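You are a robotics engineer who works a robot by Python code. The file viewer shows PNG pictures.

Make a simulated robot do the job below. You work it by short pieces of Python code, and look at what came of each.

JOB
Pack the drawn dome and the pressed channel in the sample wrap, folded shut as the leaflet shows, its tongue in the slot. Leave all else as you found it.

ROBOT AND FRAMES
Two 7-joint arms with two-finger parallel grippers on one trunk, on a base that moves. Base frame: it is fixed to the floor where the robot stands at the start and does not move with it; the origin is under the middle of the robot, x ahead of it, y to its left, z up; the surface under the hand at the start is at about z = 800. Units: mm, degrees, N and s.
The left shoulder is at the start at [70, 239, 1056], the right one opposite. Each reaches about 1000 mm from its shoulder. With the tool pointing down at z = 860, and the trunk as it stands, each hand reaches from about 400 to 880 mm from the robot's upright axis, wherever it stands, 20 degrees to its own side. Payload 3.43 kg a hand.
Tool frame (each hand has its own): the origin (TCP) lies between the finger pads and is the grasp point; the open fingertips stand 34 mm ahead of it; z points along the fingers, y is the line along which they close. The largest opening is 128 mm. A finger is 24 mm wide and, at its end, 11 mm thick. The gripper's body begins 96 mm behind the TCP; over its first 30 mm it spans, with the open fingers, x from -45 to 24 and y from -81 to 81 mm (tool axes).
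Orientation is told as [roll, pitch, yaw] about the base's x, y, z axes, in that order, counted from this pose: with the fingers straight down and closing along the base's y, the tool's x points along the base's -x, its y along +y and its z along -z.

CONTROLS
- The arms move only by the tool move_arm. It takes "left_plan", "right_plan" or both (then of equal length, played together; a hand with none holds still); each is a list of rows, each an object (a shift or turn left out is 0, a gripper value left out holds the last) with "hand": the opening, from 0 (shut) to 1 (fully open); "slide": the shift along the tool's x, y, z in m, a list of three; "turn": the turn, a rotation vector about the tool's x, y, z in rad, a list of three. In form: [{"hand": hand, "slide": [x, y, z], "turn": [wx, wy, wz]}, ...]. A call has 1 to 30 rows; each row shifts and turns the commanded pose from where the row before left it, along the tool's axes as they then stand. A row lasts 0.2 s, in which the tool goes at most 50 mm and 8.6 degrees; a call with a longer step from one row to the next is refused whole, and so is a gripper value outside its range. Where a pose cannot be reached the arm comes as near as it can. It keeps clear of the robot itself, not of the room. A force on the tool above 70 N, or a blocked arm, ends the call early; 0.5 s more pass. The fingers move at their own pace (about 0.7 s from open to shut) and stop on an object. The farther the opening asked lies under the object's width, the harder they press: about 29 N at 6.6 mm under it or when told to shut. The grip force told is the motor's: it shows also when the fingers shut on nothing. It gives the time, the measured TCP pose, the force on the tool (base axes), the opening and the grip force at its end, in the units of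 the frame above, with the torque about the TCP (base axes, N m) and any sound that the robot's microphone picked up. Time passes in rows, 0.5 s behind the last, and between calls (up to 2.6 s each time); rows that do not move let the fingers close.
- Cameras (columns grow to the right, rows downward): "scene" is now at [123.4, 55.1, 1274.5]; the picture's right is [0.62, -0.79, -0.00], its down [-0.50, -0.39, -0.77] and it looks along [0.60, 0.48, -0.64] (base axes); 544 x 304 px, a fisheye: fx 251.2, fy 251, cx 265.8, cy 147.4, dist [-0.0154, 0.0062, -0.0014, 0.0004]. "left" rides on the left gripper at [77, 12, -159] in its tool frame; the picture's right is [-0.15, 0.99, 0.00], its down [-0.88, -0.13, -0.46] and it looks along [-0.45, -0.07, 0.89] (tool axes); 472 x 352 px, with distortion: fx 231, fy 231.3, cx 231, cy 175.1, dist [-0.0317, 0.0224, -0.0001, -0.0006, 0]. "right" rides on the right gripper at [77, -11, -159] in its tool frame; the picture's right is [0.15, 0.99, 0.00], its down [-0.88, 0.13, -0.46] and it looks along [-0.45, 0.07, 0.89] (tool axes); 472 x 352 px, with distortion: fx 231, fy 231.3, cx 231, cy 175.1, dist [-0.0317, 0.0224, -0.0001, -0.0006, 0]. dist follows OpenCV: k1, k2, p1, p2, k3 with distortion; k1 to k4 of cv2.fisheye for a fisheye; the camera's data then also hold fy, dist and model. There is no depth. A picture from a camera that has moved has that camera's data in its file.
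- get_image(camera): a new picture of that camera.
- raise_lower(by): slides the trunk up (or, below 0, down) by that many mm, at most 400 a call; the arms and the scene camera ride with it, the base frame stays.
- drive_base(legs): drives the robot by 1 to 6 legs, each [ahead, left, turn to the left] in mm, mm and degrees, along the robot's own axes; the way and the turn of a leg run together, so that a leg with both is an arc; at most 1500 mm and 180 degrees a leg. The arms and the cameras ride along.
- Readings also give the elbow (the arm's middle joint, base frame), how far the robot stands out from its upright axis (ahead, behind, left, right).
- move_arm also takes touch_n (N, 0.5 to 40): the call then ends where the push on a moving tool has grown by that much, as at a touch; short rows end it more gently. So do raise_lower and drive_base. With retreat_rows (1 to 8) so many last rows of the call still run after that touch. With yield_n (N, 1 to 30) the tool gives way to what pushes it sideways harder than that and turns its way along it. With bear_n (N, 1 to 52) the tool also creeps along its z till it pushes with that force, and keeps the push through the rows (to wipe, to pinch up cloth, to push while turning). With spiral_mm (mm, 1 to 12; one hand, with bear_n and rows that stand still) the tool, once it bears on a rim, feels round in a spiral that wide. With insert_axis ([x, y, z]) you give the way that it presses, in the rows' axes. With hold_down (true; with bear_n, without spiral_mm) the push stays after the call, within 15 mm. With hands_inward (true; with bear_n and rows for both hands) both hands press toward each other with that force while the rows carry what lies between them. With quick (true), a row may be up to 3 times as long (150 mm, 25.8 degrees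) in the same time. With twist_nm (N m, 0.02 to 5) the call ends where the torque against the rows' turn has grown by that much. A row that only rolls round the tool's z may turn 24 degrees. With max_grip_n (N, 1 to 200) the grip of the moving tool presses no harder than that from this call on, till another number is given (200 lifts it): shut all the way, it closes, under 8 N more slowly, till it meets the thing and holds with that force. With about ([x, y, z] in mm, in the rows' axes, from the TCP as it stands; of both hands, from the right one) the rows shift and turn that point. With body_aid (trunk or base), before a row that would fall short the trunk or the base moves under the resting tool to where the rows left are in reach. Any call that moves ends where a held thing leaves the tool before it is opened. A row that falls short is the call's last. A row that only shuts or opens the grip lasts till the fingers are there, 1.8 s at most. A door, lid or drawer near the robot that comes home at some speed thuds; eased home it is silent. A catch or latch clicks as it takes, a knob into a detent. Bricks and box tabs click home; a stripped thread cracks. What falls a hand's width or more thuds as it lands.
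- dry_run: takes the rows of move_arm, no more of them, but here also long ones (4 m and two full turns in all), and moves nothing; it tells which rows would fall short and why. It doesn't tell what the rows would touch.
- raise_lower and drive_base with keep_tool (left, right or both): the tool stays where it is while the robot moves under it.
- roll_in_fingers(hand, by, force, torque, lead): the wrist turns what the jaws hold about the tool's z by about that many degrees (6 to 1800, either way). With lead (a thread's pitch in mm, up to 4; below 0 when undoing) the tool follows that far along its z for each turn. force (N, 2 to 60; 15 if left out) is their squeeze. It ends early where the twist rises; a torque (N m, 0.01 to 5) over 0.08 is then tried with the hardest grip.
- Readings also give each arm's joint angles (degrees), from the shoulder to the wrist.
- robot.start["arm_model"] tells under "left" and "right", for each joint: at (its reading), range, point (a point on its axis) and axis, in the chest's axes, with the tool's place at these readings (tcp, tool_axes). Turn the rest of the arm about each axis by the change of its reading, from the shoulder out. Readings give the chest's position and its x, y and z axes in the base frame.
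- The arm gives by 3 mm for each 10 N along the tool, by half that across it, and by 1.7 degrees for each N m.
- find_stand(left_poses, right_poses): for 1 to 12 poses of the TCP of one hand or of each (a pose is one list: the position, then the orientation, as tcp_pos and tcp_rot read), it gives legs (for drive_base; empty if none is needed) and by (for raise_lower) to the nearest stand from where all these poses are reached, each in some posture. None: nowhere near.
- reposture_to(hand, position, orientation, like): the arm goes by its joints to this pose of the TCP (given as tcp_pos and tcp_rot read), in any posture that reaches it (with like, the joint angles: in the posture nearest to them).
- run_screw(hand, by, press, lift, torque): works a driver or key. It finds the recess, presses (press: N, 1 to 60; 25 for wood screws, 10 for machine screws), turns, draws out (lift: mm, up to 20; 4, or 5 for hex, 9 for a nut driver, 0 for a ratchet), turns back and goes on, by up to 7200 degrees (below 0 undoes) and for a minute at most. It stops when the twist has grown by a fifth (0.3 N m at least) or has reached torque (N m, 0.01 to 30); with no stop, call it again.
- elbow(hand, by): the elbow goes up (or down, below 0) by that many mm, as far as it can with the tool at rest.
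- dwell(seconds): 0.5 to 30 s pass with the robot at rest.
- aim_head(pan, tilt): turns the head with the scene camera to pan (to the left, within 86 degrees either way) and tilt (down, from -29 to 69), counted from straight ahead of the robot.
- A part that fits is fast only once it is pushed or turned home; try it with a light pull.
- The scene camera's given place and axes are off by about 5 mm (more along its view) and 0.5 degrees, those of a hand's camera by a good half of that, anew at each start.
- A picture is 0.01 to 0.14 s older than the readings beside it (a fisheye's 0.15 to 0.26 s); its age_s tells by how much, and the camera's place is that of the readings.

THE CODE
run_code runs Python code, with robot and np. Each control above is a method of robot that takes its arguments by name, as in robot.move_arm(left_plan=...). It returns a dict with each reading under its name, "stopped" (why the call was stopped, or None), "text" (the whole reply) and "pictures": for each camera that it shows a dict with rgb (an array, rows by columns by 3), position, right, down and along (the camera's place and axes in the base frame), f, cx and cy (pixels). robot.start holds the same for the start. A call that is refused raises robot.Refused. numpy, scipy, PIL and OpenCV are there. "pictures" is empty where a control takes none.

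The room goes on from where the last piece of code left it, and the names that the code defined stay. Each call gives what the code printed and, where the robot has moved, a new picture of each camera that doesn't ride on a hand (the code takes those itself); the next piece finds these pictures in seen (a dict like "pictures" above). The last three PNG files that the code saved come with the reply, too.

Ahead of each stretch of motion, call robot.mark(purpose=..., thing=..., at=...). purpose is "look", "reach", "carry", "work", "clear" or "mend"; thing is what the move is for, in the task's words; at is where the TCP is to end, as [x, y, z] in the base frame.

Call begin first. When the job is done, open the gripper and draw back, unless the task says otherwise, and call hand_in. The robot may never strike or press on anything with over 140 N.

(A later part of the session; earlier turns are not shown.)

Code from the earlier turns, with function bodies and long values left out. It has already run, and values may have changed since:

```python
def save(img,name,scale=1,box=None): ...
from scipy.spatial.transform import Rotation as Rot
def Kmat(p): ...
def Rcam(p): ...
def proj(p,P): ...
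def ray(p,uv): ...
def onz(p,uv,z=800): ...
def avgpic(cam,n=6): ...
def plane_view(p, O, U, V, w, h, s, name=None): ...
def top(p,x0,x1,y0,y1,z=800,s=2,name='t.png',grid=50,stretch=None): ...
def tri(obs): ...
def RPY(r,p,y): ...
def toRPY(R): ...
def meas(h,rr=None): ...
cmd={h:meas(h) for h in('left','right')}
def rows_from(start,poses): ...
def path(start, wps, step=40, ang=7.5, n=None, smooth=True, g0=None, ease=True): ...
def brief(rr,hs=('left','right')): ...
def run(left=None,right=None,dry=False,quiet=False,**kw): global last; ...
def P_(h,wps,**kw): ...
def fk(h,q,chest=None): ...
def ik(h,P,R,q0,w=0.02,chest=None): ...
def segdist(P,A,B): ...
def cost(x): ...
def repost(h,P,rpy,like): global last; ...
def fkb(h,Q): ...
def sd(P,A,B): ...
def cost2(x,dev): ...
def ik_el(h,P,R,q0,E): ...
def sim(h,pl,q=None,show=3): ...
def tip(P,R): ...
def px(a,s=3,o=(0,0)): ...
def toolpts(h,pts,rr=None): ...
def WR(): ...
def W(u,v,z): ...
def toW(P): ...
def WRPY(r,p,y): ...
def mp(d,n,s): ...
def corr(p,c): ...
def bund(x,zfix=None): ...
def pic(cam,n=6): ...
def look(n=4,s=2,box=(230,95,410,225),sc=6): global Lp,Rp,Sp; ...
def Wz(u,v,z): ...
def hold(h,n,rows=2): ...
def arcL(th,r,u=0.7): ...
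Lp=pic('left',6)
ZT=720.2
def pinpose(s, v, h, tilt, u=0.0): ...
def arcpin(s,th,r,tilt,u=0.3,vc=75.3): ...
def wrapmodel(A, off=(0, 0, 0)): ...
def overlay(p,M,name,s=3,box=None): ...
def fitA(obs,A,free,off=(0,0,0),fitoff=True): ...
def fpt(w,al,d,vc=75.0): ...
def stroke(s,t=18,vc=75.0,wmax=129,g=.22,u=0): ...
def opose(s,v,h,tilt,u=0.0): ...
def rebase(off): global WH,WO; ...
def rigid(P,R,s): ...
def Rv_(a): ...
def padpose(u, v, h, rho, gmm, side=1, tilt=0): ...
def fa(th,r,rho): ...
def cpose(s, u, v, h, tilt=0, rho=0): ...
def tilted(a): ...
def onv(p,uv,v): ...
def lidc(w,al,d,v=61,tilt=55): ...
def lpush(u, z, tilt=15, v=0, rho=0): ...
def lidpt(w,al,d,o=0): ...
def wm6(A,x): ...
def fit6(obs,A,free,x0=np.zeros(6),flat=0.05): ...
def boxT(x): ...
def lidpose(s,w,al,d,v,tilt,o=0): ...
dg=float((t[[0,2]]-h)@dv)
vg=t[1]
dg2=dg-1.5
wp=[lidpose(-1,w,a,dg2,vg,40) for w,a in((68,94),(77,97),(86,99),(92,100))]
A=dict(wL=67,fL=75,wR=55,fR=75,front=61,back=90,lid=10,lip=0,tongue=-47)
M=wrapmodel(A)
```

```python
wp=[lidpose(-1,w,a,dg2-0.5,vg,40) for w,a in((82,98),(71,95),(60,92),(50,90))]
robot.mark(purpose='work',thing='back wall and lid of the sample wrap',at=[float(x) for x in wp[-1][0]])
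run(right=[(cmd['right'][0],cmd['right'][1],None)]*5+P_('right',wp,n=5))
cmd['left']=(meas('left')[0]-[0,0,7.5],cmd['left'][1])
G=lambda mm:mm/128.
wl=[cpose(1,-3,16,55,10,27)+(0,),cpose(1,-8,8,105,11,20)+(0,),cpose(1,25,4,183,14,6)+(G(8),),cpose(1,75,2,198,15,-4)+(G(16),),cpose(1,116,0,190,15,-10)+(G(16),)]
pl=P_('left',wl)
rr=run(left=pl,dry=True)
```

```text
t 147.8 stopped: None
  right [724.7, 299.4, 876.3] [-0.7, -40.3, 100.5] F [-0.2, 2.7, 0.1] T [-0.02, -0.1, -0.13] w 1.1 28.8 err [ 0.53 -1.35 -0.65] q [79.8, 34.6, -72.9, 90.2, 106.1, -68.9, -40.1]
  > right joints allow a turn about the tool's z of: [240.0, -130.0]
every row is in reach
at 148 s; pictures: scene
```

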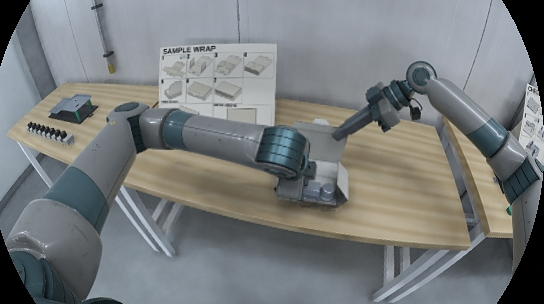

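```python
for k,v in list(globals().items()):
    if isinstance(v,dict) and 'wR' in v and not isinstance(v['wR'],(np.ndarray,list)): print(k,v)
look()
A=dict(wL=67,fL=75,wR=55,fR=75,front=61,back=50,lid=40,lip=0,tongue=-47)
M=wrapmodel(A)
overlay(Lp,M,'o1.png',2);overlay(Rp,M,'o2.png',2);overlay(Sp,M,'o3.png',6,(230,95,410,225))
```

```text
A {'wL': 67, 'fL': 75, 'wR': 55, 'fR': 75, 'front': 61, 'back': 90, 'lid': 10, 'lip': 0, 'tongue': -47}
at 148 s; pictures: o1.png, o2.png, o3.png
```

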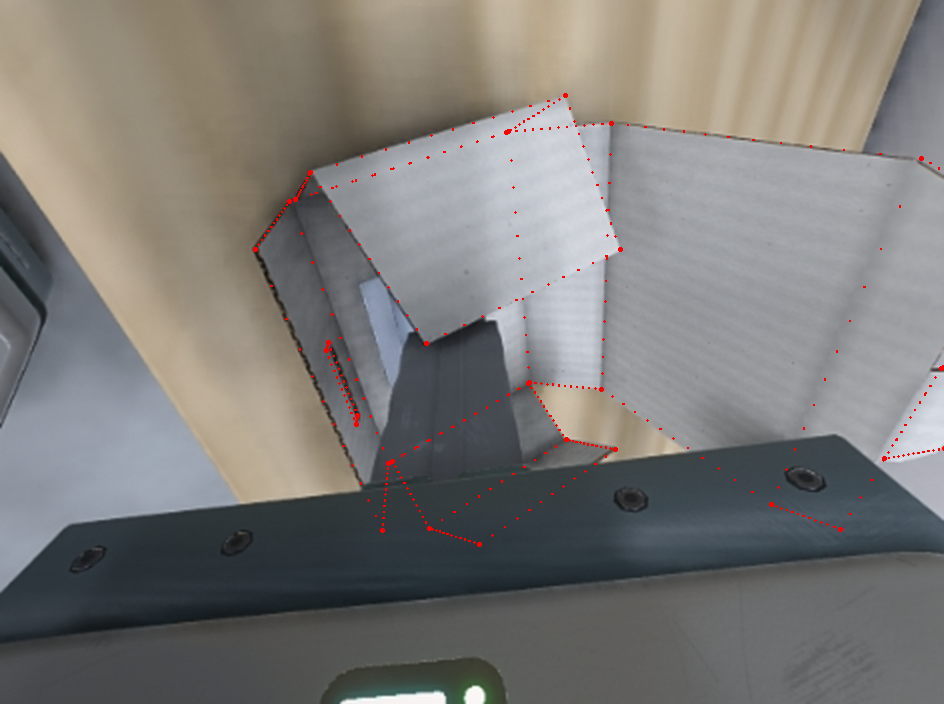

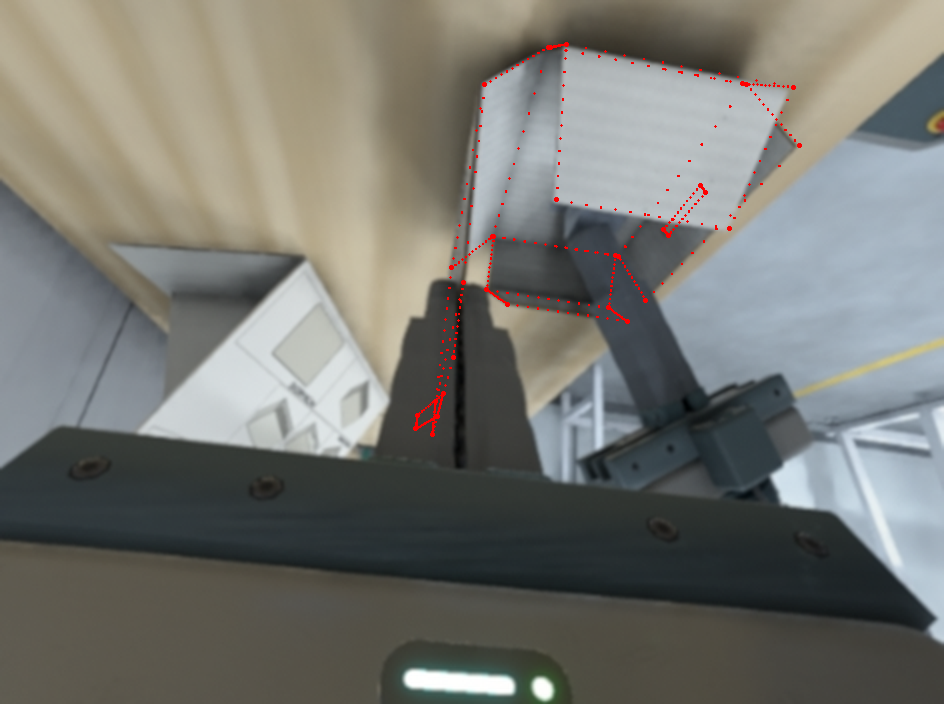

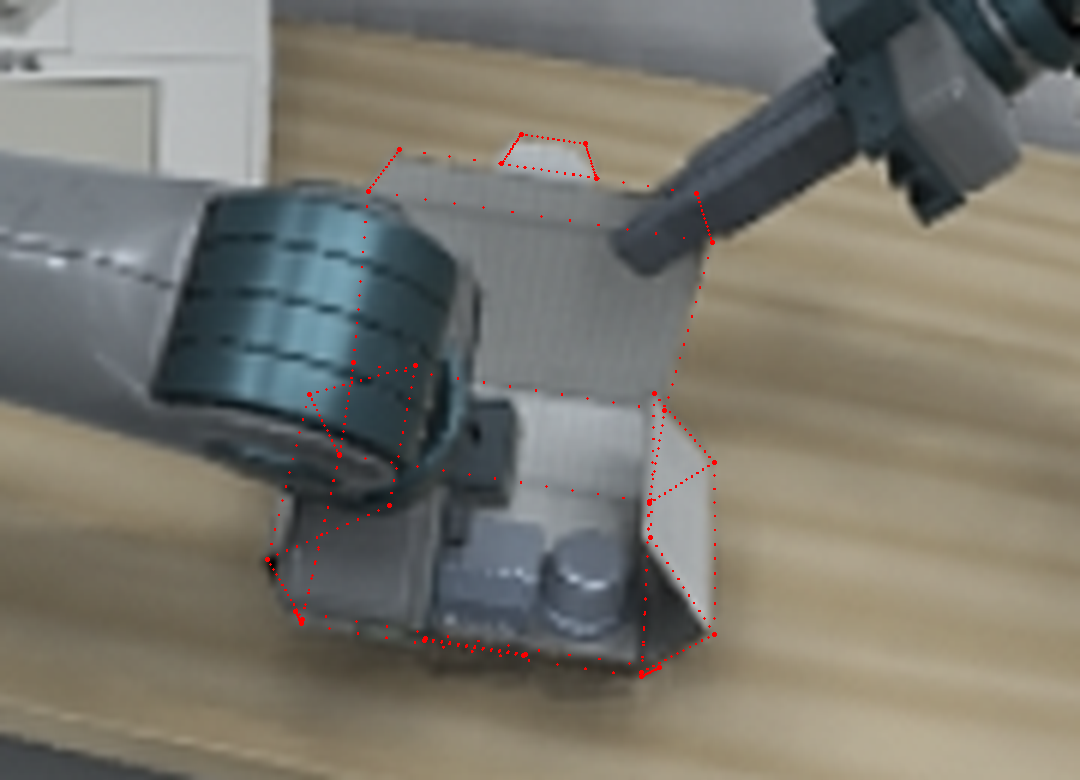

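```python
save(Rp['rgb'],'rh.png',6,(260,170,420,270))
```

```text
at 148 s; pictures: rh.png
```

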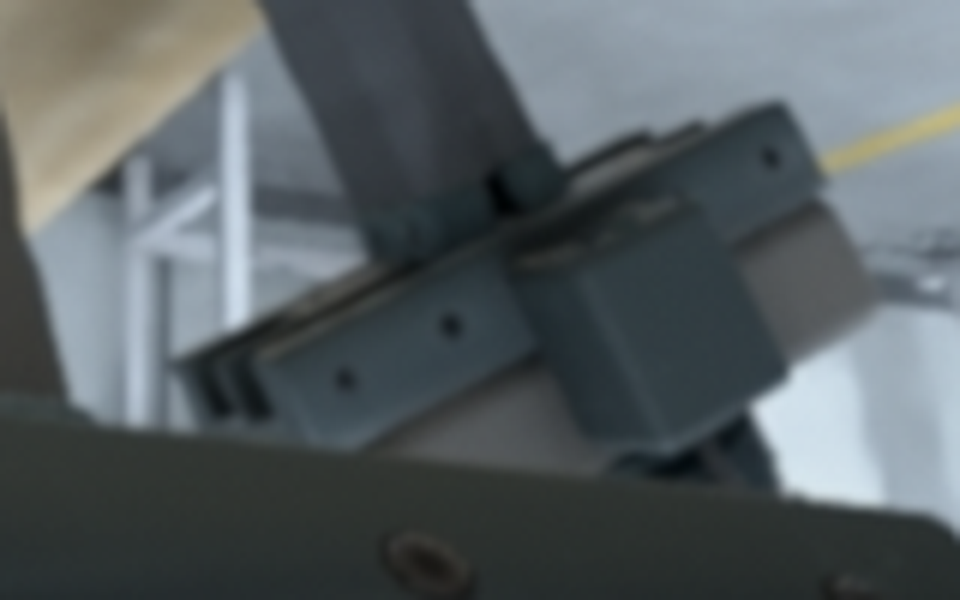

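```python
from scipy.spatial import cKDTree
def gcloud(g=0):
    def bx(x,y,z,st=6):
        a=[np.linspace(l,h,max(2,int((h-l)/st)+1)) for l,h in(x,y,z)]
        return np.array(np.meshgrid(*a)).reshape(3,-1).T
    C=[bx((-12,12),(g/2,g/2+12),(0,34)),bx((-12,12),(-g/2-12,-g/2),(0,34)),bx((-14,14),(g/2,g/2+18),(-96,0)),bx((-14,14),(-g/2-18,-g/2),(-96,0)),
       bx((-22,24),(-81,81),(-160,-96),10),bx((-45,-22),(-22,22),(-150,-96),10),bx((24,105),(-35,35),(-195,-140),12)]
    t=np.linspace(0,2*np.pi,20)
    for z in np.arange(-160,-340,-15): C.append(np.c_[55*np.cos(t),55*np.sin(t),np.full(20,z)])
    return np.vstack(C)
def gw(p,g=None):
    g=(p[2] if len(p)>2 and p[2] is not None else 0)*128 if g is None else g
    return p[0]+gcloud(g)@p[1].T
def clr(a,b): return round(float(cKDTree(gw(a)).query(gw(b))[0].min()),1)
def tpose(s,pt,u,v,h,tilt=0,rho=0,g=None,yaw=0):
    # tool point pt at (u,v,ZT+h)
    R=Rot.from_euler('z',yaw,degrees=True).as_matrix()@Rv_(-rho)@WRPY(0,-tilt,-90*s)
    return (Wz(u,v,ZT+h)-R@np.array(pt,float),R,None if g is None else g/128.)
def flapc(w,f,r):
    w,b=np.radians([w,w+f]); return (-76-42.3*np.cos(w)-r*np.cos(b)-.75*np.sin(b),1+42.3*np.sin(w)+r*np.sin(b)-.75*np.cos(b))
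oc=[12,0,34]
wl=[cpose(1,-3,16,55,10,27)+(0,),tpose(1,oc,-14,5,92,14,22,0),tpose(1,oc,-24,-62,91,22,18,0),tpose(1,oc,-26,-92,68,24,16,0),tpose(1,oc,-26,-103,49,24,16,0)]
wl2=[tpose(1,oc,-26,*flapc(w,f,12),24,16,0) for w,f in((55,75),(75,79),(92,87),(106,91))]
pl=P_('left',wl)+path(wl[-1],wl2,n=5,g0=0)
print([clr(p,cmd['right']) for p in pl]); print(np.array([toW(p[0]+p[1]@oc) for p in pl]).round(0))
rr=run(left=pl,dry=True)
print(cpose(1,0,0,0)[1]@[0,1,0]@WR(),cpose(-1,0,0,0)[1]@[0,1,0]@WR(),cpose(1,0,0,0)[1]@[1,0,0]@WR())
```

```text
[94.2, 85.8, 80.7, 75.8, 58.3, 44.8, 42.0, 45.1, 47.5, 50.2, 53.7, 55.0]
[[  -2.   30.   35.]
 [  -7.   19.   65.]
 [ -14.   -3.   84.]
 [ -20.  -35.   89.]
 [ -24.  -67.   81.]
 [ -26.  -94.   61.]
 [ -26. -103.   48.]
 [ -26.  -97.   45.]
 [ -26.  -84.   45.]
 [ -26.  -71.   43.]
 [ -26.  -58.   40.]
 [ -26.  -53.   37.]]
every row is in reach
[1. 0. 0.] [-1.  0.  0.] [-0.  1.  0.]
at 148 s; pictures: scene
```

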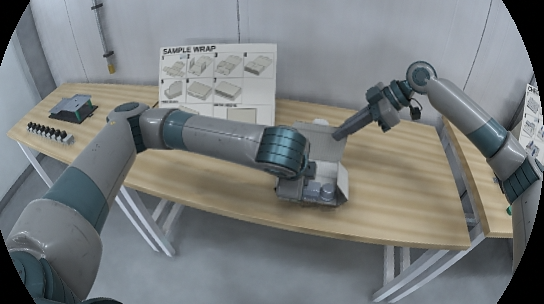

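```python
pl=[tpose(1,oc,*a,0) for a in((-1,30,36,10,29),(-7,19,68,12,26),(-14,-3,92,15,22),(-20,-35,100,19,20),(-24,-68,95,22,18),(-26,-93,73,24,16),(-26,-101,55,24,16))]
pl2=[tpose(1,oc,-26,flapc(w,f,12)[0],flapc(w,f,12)[1]+2.8,24,16,0) for w,f in((56,75),(70,79),(85,85),(98,89),(106,91),(106,91),(106,91))]
robot.mark(purpose='mend',thing='right side wall and flap of the sample wrap',at=[float(x) for x in pl2[-1][0]])
run(left=pl+pl2)
look()
```

```text
t 150.7 stopped: None
  left [609.0, 291.2, 796.5] [16.9, -23.2, -86.6] F [0.9, -0.4, 3.1] T [-0.01, -0.03, -0.01] w 0.0 22.5 err [ 0.48 -0.66  0.08] q [72.7, 23.1, -77.4, 118.0, 62.4, -78.5, -0.3]
  > left_mean force: [-0.19, 0.1, 1.6]
  > right_mean force: [0.01, -0.13, -0.39]
  > left joints allow a turn about the tool's z of: [230.0, -200.0]
at 151 s; pictures: scene, lh.png, rh.png, s.png
```

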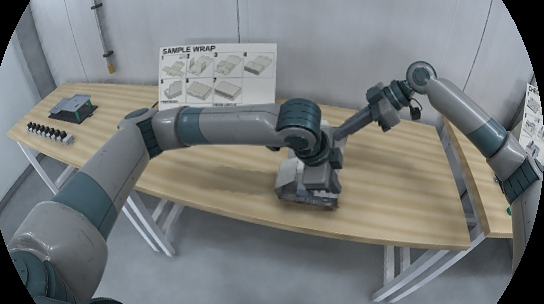

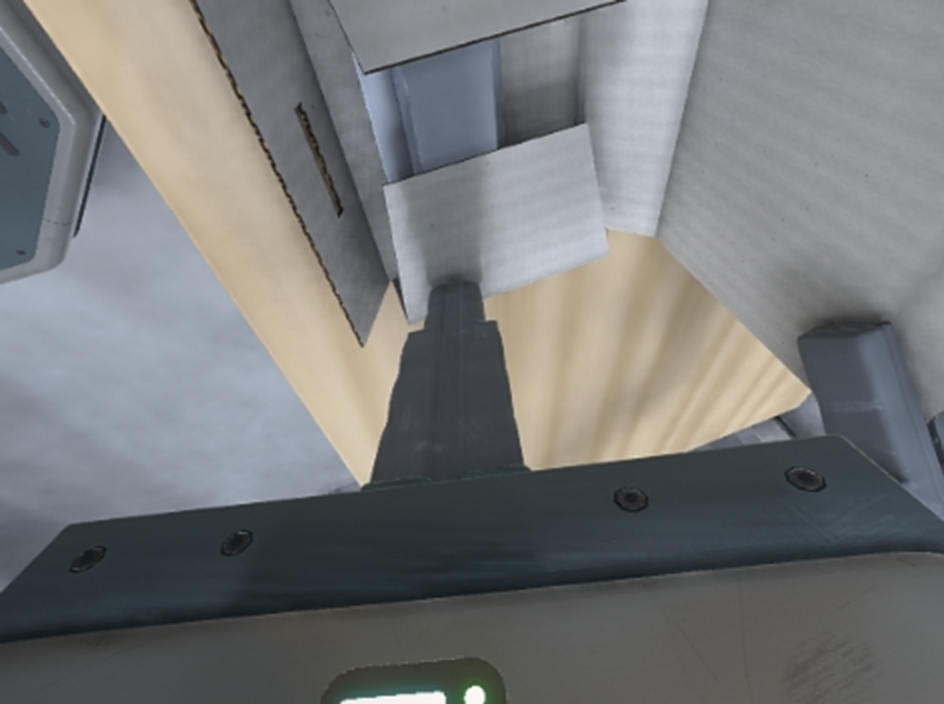

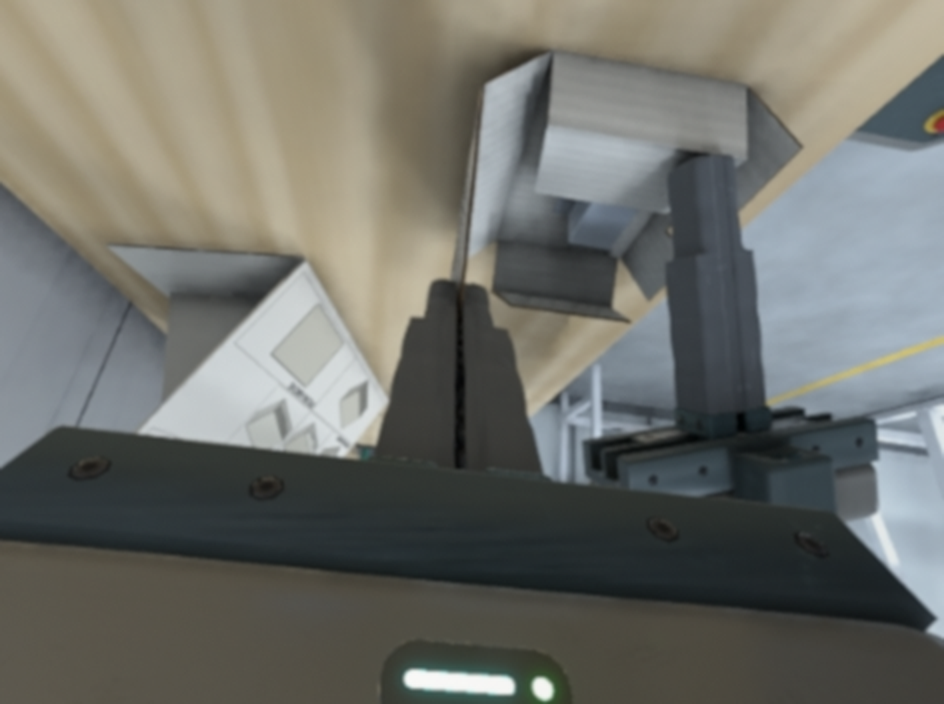

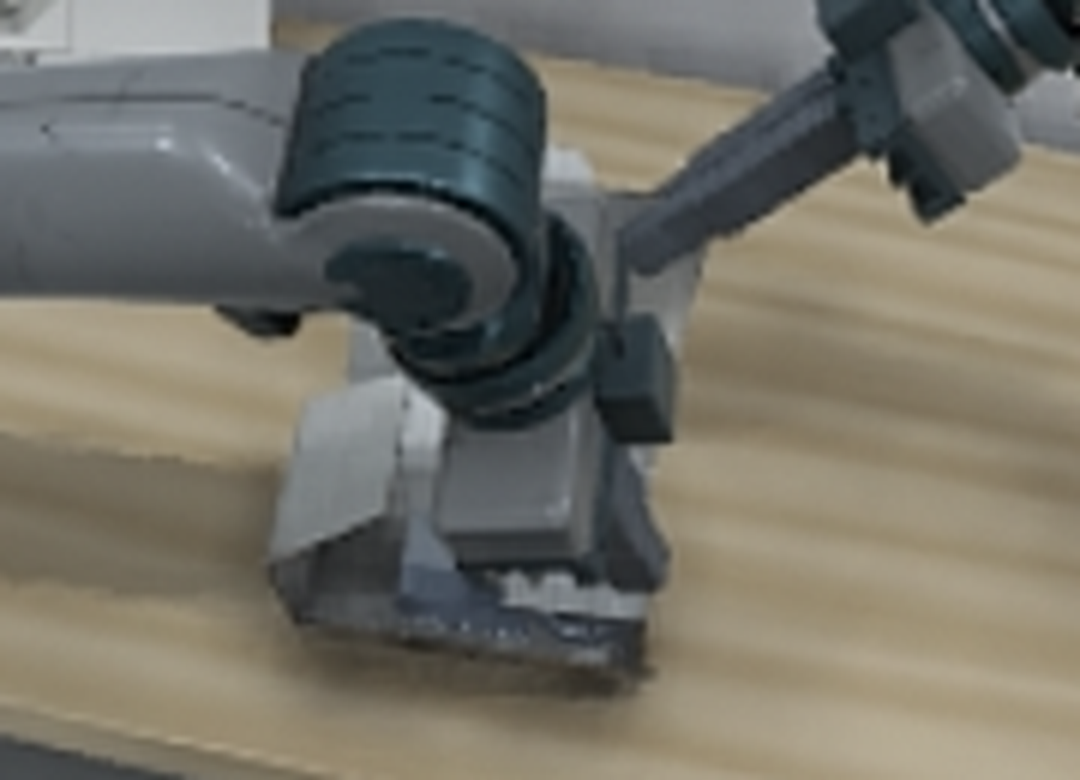

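```python
p0=[tpose(1,oc,-26,-58,46,24,16,0),tpose(1,oc,-26,-62,66,24,16,0)]
wl=[tpose(1,oc,-24,-50,100,24,15,0),cpose(1,0,-15,160,22,9)+(G(4),),cpose(1,35,2,192,18,3)+(G(10),),cpose(1,80,2,200,15,-5)+(G(16),),cpose(1,118,0,190,15,-10)+(G(16),)]
pl=p0+path(p0[-1],wl,g0=0,n=8)
print([clr(p,cmd['right']) for p in pl]); print(np.array([toW(p[0]+p[1]@[0,0,34]) for p in pl]).round(0))
assert min(clr(p,cmd['right']) for p in pl)>25
robot.mark(purpose='reach',thing='tongue of the sample wrap',at=[float(x) for x in pl[-1][0]])
run(left=pl)
look()
```

```text
[55.3, 61.3, 67.7, 70.9, 58.4, 46.7, 47.3, 52.6, 51.7, 49.7]
[[-27. -69.  49.]
 [-27. -73.  69.]
 [-26. -67.  87.]
 [-18. -49. 116.]
 [ -6. -28. 143.]
 [ 12. -11. 168.]
 [ 37.  -1. 186.]
 [ 68.   2. 195.]
 [101.   1. 193.]
 [118.   0. 189.]]
t 153.5 stopped: None
  left [758.7, 376.3, 940.3] [-11.1, -14.8, -76.8] F [0.4, -0.4, 0.0] T [0.0, -0.01, -0.02] w 17.3 0.0 err [ 3.4  -1.36 -2.24] q [90.9, 10.8, -70.3, 58.9, 98.3, -102.2, -35.8]
  > left joints allow a turn about the tool's z of: [130.0, -210.0]
at 154 s; pictures: scene, lh.png, rh.png, s.png
```

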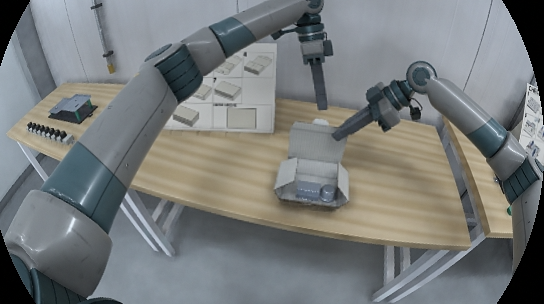

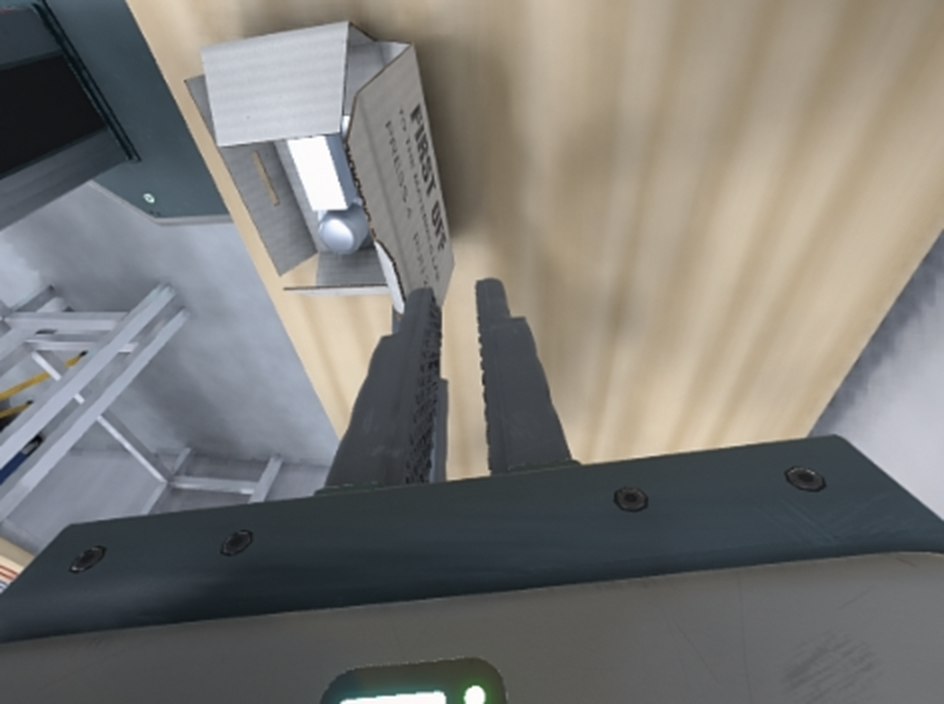

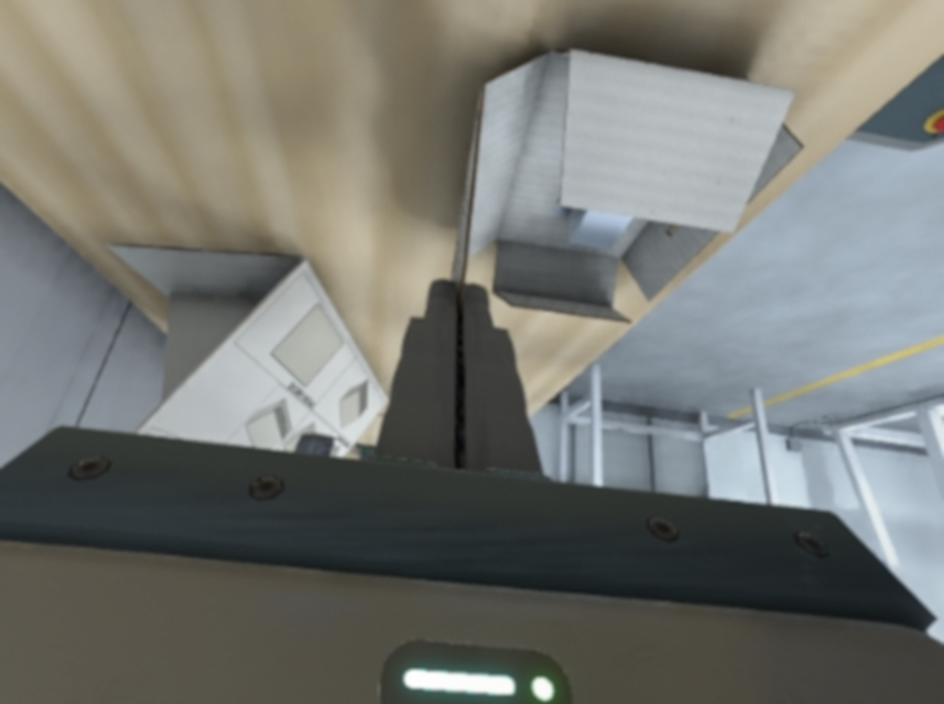

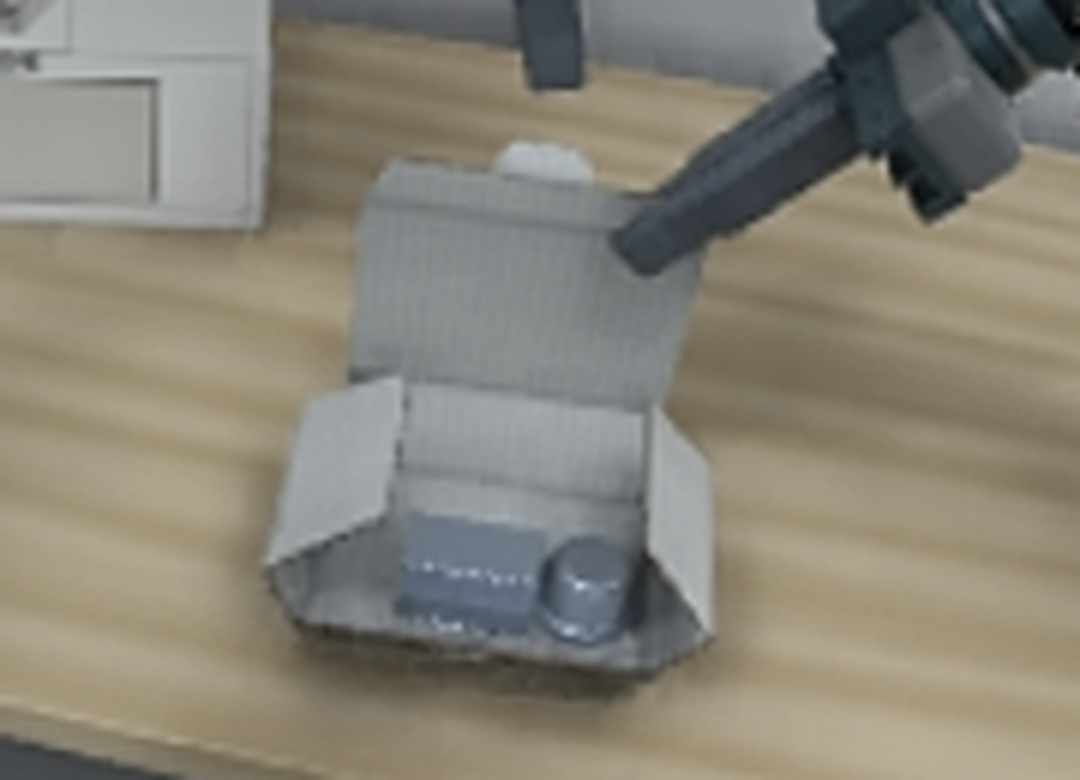

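```python
print([j['range'] for j in robot.start['arm_model']['left']['joints']] if 'joints' in robot.start['arm_model']['left'] else robot.start['arm_model']['left'])
print(np.degrees(Rot.from_matrix(cmd['left'][1].T@meas('left')[1]).as_rotvec()))
print(toW(Lp['position']), toW(cmd['left'][0]+cmd['left'][1]@[77,12,-159]))
M=wrapmodel(A)
overlay(Lp,M,'o1.png',6,(85,5,255,175));save(Lp['rgb'],'lh.png',10,(160,90,250,170));overlay(Rp,M,'o2.png',4,(210,10,420,180))
print(toW(toolpts('right',[[0,0,34],[0,0,0]])))
```

```text
{'at': [98.08, 39.24, 82.05, 118.62, 83.22, 89.58, 21.73], 'range': [[-66.0, 170.0], [-23.0, 147.0], [-147.0, 147.0], [2.0, 144.0], [-164.0, 164.0], [-115.0, 115.0], [-172.0, 172.0]], 'point': [[66.5, 162.8, 0.7], [66.5, 238.9, 0.7], [165.0, 320.2, 15.1], [373.9, 534.9, 50.1], [285.8, 604.9, 52.7], [73.2, 689.7, 49.9], [73.5, 689.7, -5.1]], 'axis': [[0.0, -1.0, -0.0005], [-0.1439, -0.0005, 0.9896], [-0.7664, -0.6326, -0.1117], [-0.0559, -0.1076, 0.9926], [0.9289, -0.3702, 0.0122], [-0.3702, -0.9289, -0.0025], [-0.0055, -0.0005, 1.0]], 'slides': [False, False, False, False, False, False, False], 'tcp': [74.5, 689.8, -186.1], 'tool_axes': [[-1.0, 0.0, -0.0055], [0.0, 1.0, 0.0005], [0.0055, 0.0005, -1.0]]}
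[ 0.66 -0.1  -0.36]
[162.5  119.43 344.14] [158.73 124.33 350.41]
[[ 80.34 -41.14 128.58]
 [ 80.22 -63.22 154.43]]
at 154 s; pictures: o1.png, lh.png, o2.png
```

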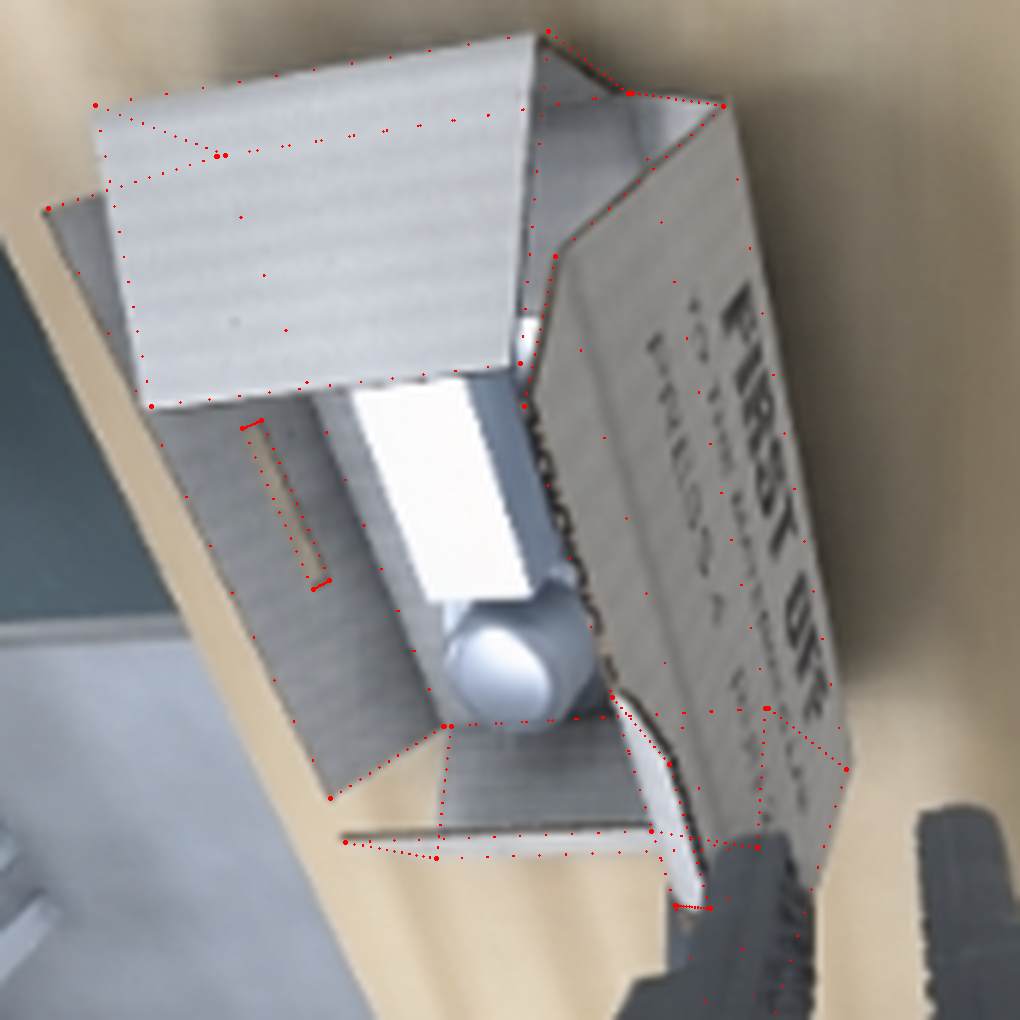

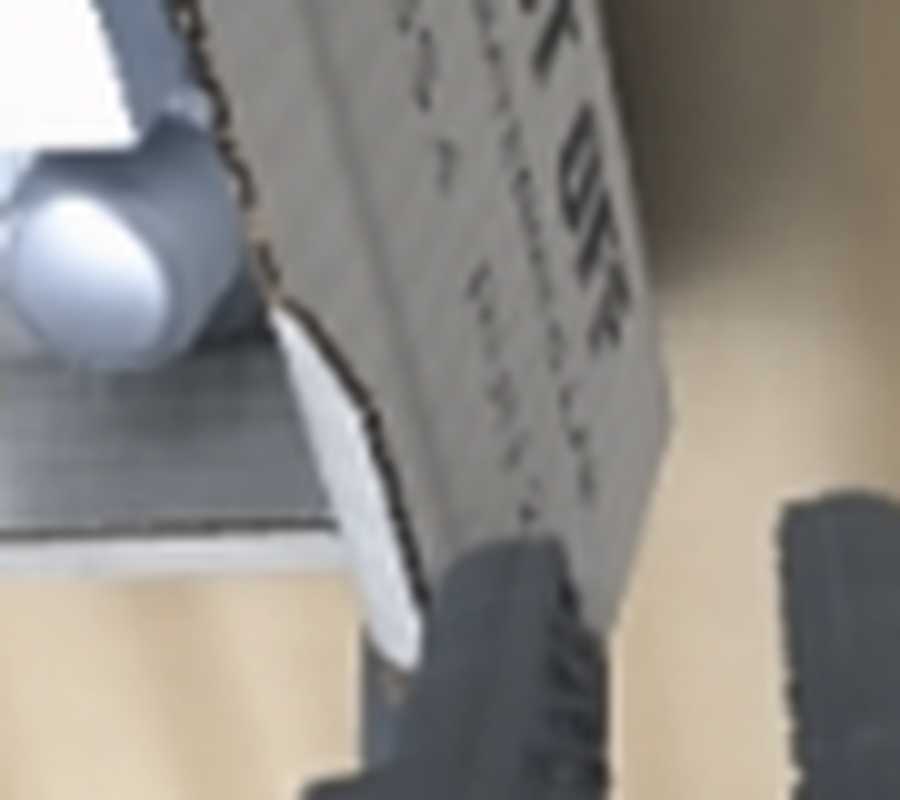

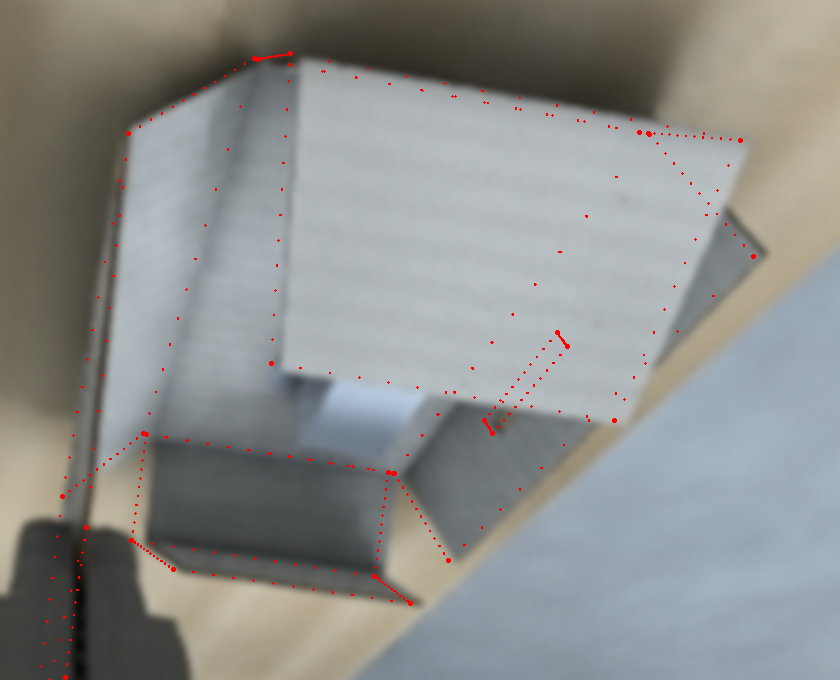

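```python
cmd['left']=meas('left')
Ff=[0,-19.3,34];Fp=[0,-8.3,34];Rp_=[0,8.3,34]
pl=[tpose(1,Ff,100,0,182,11,-10),tpose(1,Ff,97,1,172,6,-10),tpose(1,Ff,91,2,168.5,4,-10),tpose(1,Ff,86,2,171,4,-9),tpose(1,Ff,81,2,172.8,4,-7),tpose(1,Ff,75.2,2,171.6,4,-4),tpose(1,Ff,71.5,2,168.3,4,-1),
    tpose(1,Fp,77,2,167.8,4,0),tpose(1,Fp,72.8,2,166.5,4,0),tpose(1,Fp,73.2,2,161.5,4,0),tpose(1,Fp,75,2,157,4,0),tpose(1,Fp,76,2,152.5,4,0),tpose(1,Fp,76.3,2,150,4,0)]
print([clr((p[0],p[1],G(17)),cmd['right']) for p in pl])
rr=run(left=pl,dry=True)
if 'every row is in reach' in rr['text']:
    robot.mark(purpose='work',thing='tongue of the sample wrap',at=[float(x) for x in pl[-1][0]])
    run(left=pl)
    look()
```

```text
[43.2, 37.7, 35.4, 36.5, 37.4, 37.0, 35.5, 35.3, 34.3, 31.0, 28.2, 25.3, 23.9]
every row is in reach
t 156.5 stopped: None
  left [716.2, 366.0, 905.2] [-0.2, -3.8, -80.0] F [-2.0, -0.5, 2.4] T [0.04, 0.02, 0.01] w 17.0 0.3 err [-1.39 -0.41  1.08] q [92.9, 14.3, -80.5, 79.7, 92.4, -96.9, -23.0]
  > left joints allow a turn about the tool's z of: [140.0, -190.0]
at 157 s; pictures: scene, lh.png, rh.png, s.png
```

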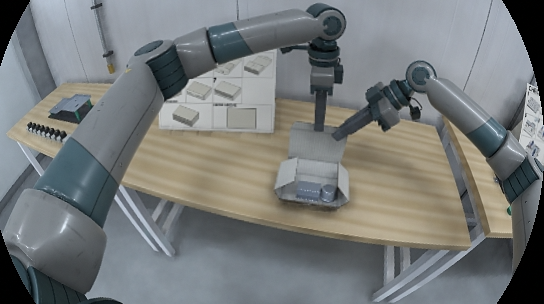

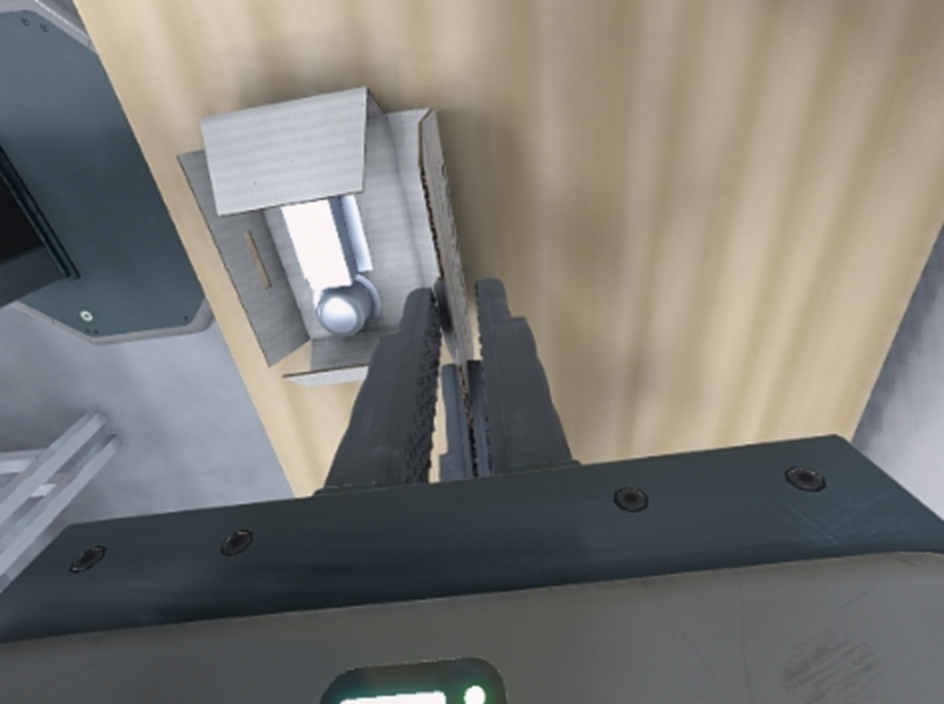

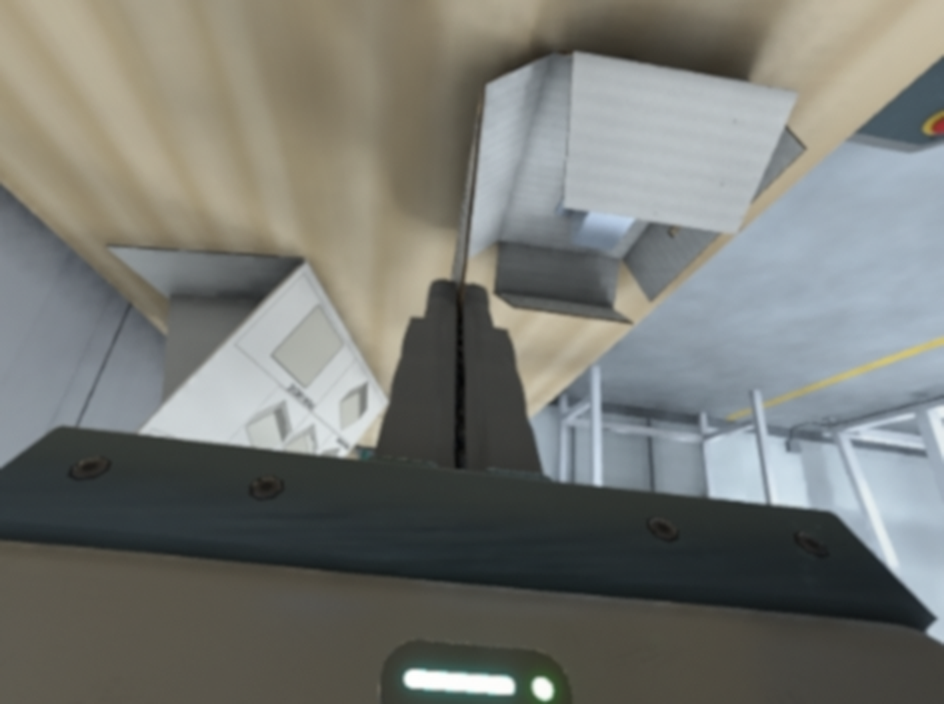

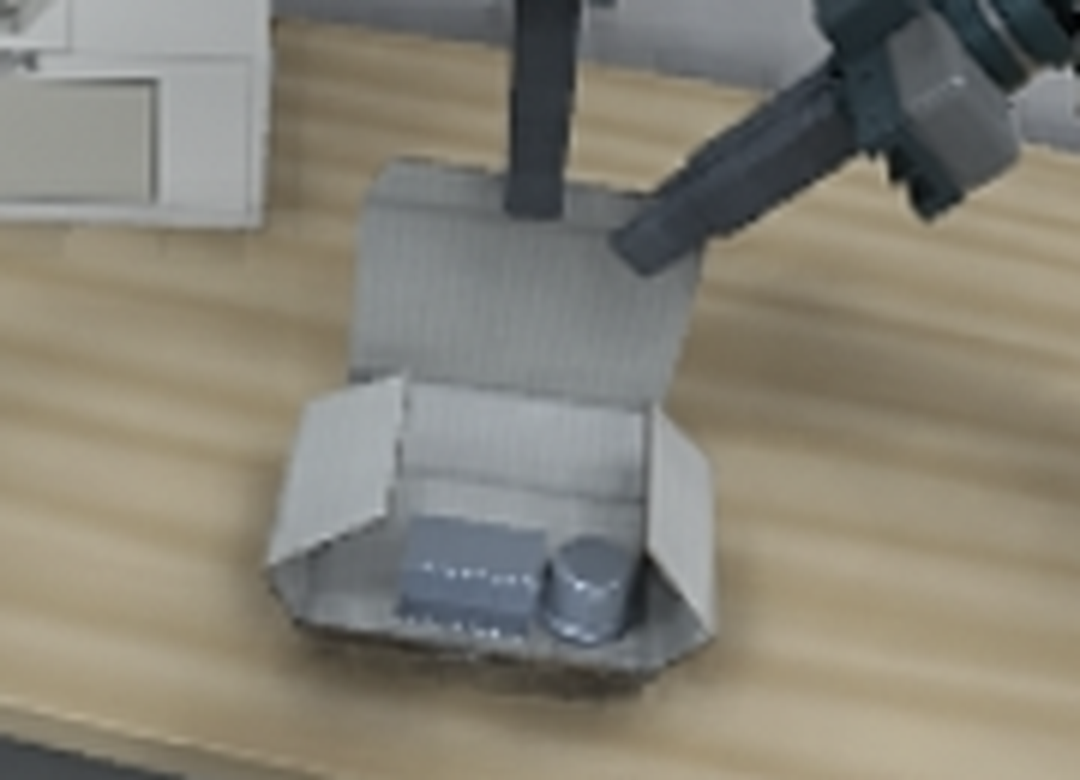

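```python
r0=cmd['right']
r1=lidpose(-1,50,90,66.5,-55,55)
pr=[(r0[0],r0[1],G(14))]+path(r0,[r1],n=4,g0=G(14))+[(r1[0],r1[1],G(14)),(r1[0],r1[1],0)]
Rp_=[0,12,34]
l1=tpose(1,Rp_,86.5,2,156,4,0,24)
pl=[(cmd['left'][0],cmd['left'][1],G(16))]*3+path(cmd['left'],[l1],n=4,g0=G(16))
print([clr(a,b) for a,b in zip(pl,pr)])
rr=run(left=pl,right=pr,dry=True)
if 'every row is in reach' in rr['text']:
    robot.mark(purpose='reach',thing='lid of the sample wrap, below the lip',at=[float(x) for x in r1[0]])
    run(left=pl,right=pr)
    look(); save(Lp['rgb'],'lh.png',6,(150,90,300,240))
```

```text
[23.9, 28.7, 38.7, 49.8, 56.6, 58.0, 58.8]
every row is in reach
t 159.2 stopped: None
  left [707.6, 365.9, 909.2] [-0.1, -3.7, -80.0] F [-0.1, 1.1, 0.6] T [0.02, 0.02, 0.0] w 24.1 0.0 err [-0.05  1.27 -0.92] q [93.1, 14.9, -80.2, 81.9, 92.8, -97.4, -21.5]
  right [728.7, 278.6, 840.4] [-1.3, -55.1, 101.4] F [1.2, 0.1, 1.2] T [-0.05, -0.06, -0.05] w 1.0 29.1 err [ 0.75 -1.05 -1.62] q [67.7, 38.9, -65.3, 88.7, 114.3, -62.1, -54.7]
  > left joints allow a turn about the tool's z of: [150.0, -190.0]
  > right joints allow a turn about the tool's z of: [260.0, -120.0]
at 159 s; pictures: scene, rh.png, s.png, lh.png
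```

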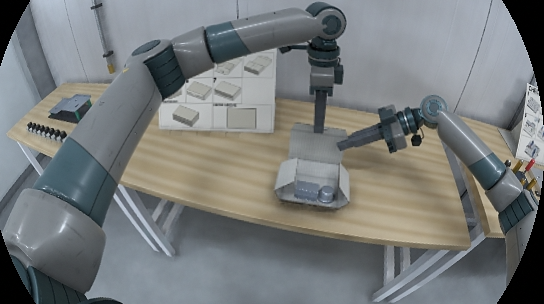

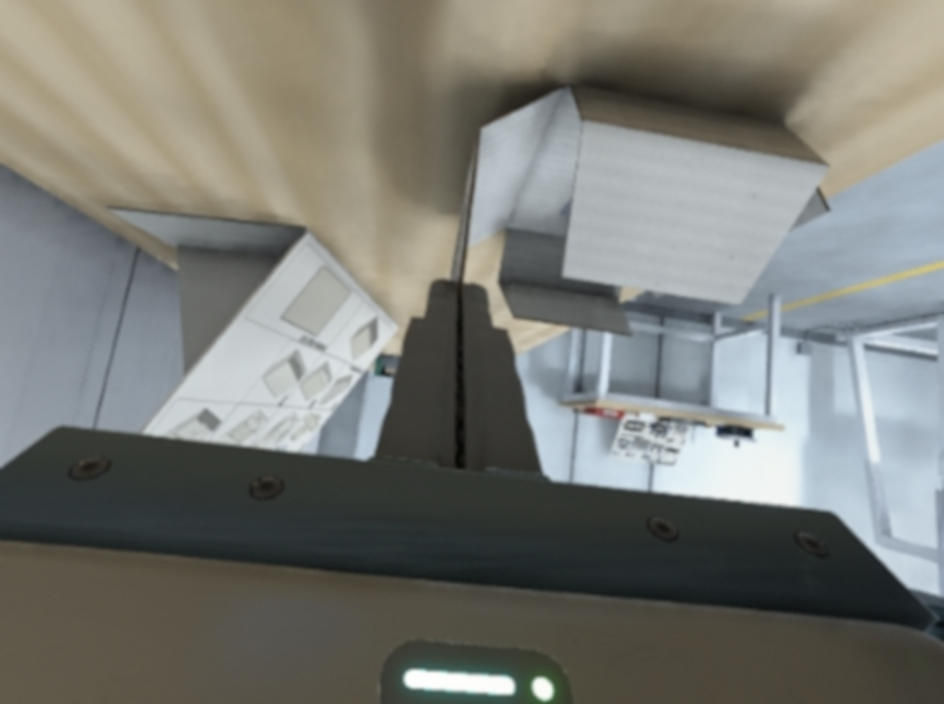

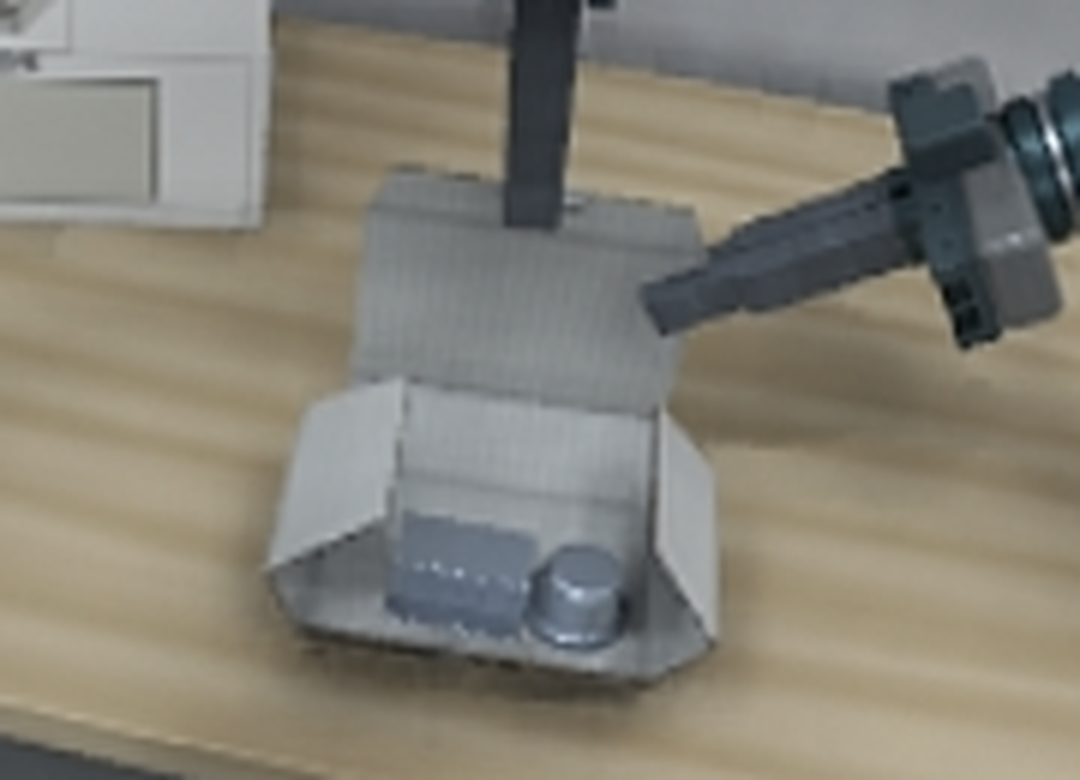

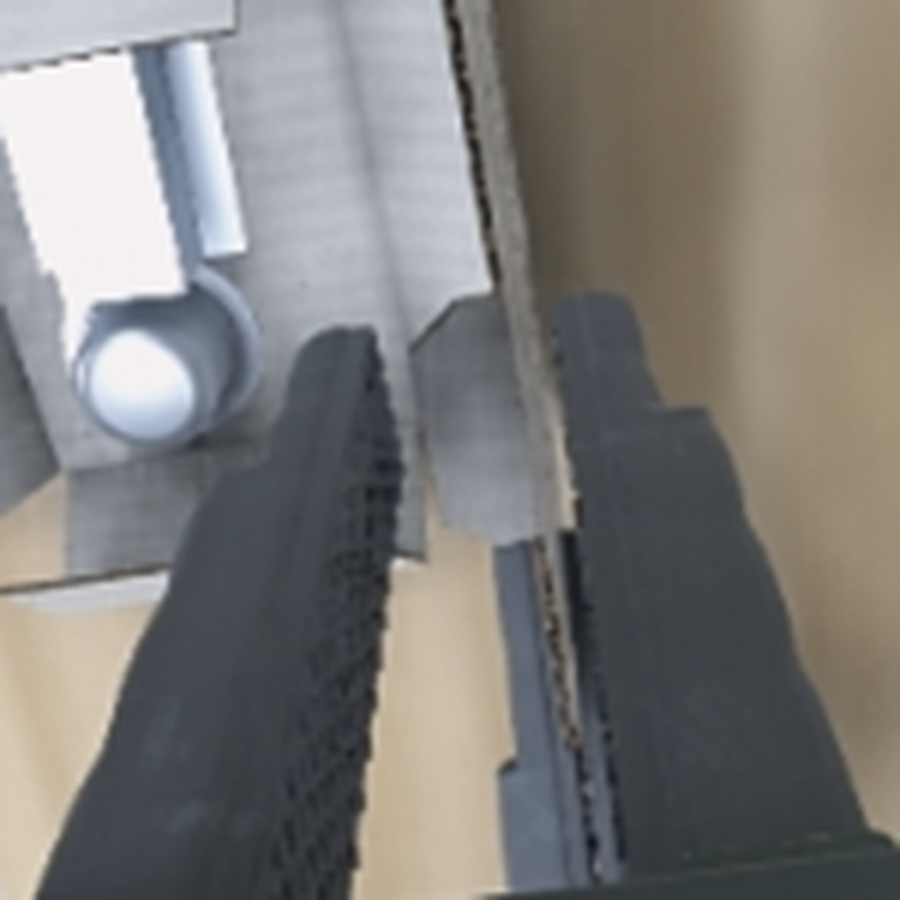

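```python
Sp=pic('scene',12);Lp=pic('left',8)
A.update(tongue=90)
M=wrapmodel(A)
overlay(Lp,M,'o1.png',4,(80,30,300,240));overlay(Rp,M,'o2.png',4,(210,20,430,180));overlay(Sp,M,'o3.png',12,(280,110,360,160))
print(toW(toolpts('right',[[0,0,34],[0,0,0]])),toW(toolpts('left',[[0,12,34],[0,-12,34]])))
print(onv(Lp,px([[412,348]],6,(150,90)),13.8),onv(Lp,px([[440,512]],6,(150,90)),-13.8),onv(Lp,px([[503,297]],6,(150,90)),20.3),onv(Lp,px([[545,538]],6,(150,90)),-20.3))
```

```text
[[ 80.22 -56.13  99.28]
 [ 80.05 -84.02 118.73]] [[ 86.61   3.41 153.58]
 [ 62.61   3.48 153.62]]
[[ 66.1   13.8  165.21]] [[ 65.11 -13.8  162.39]] [[ 79.45  20.3  168.09]] [[ 79.78 -20.3  162.99]]
at 159 s; pictures: o1.png, o2.png, o3.png
```

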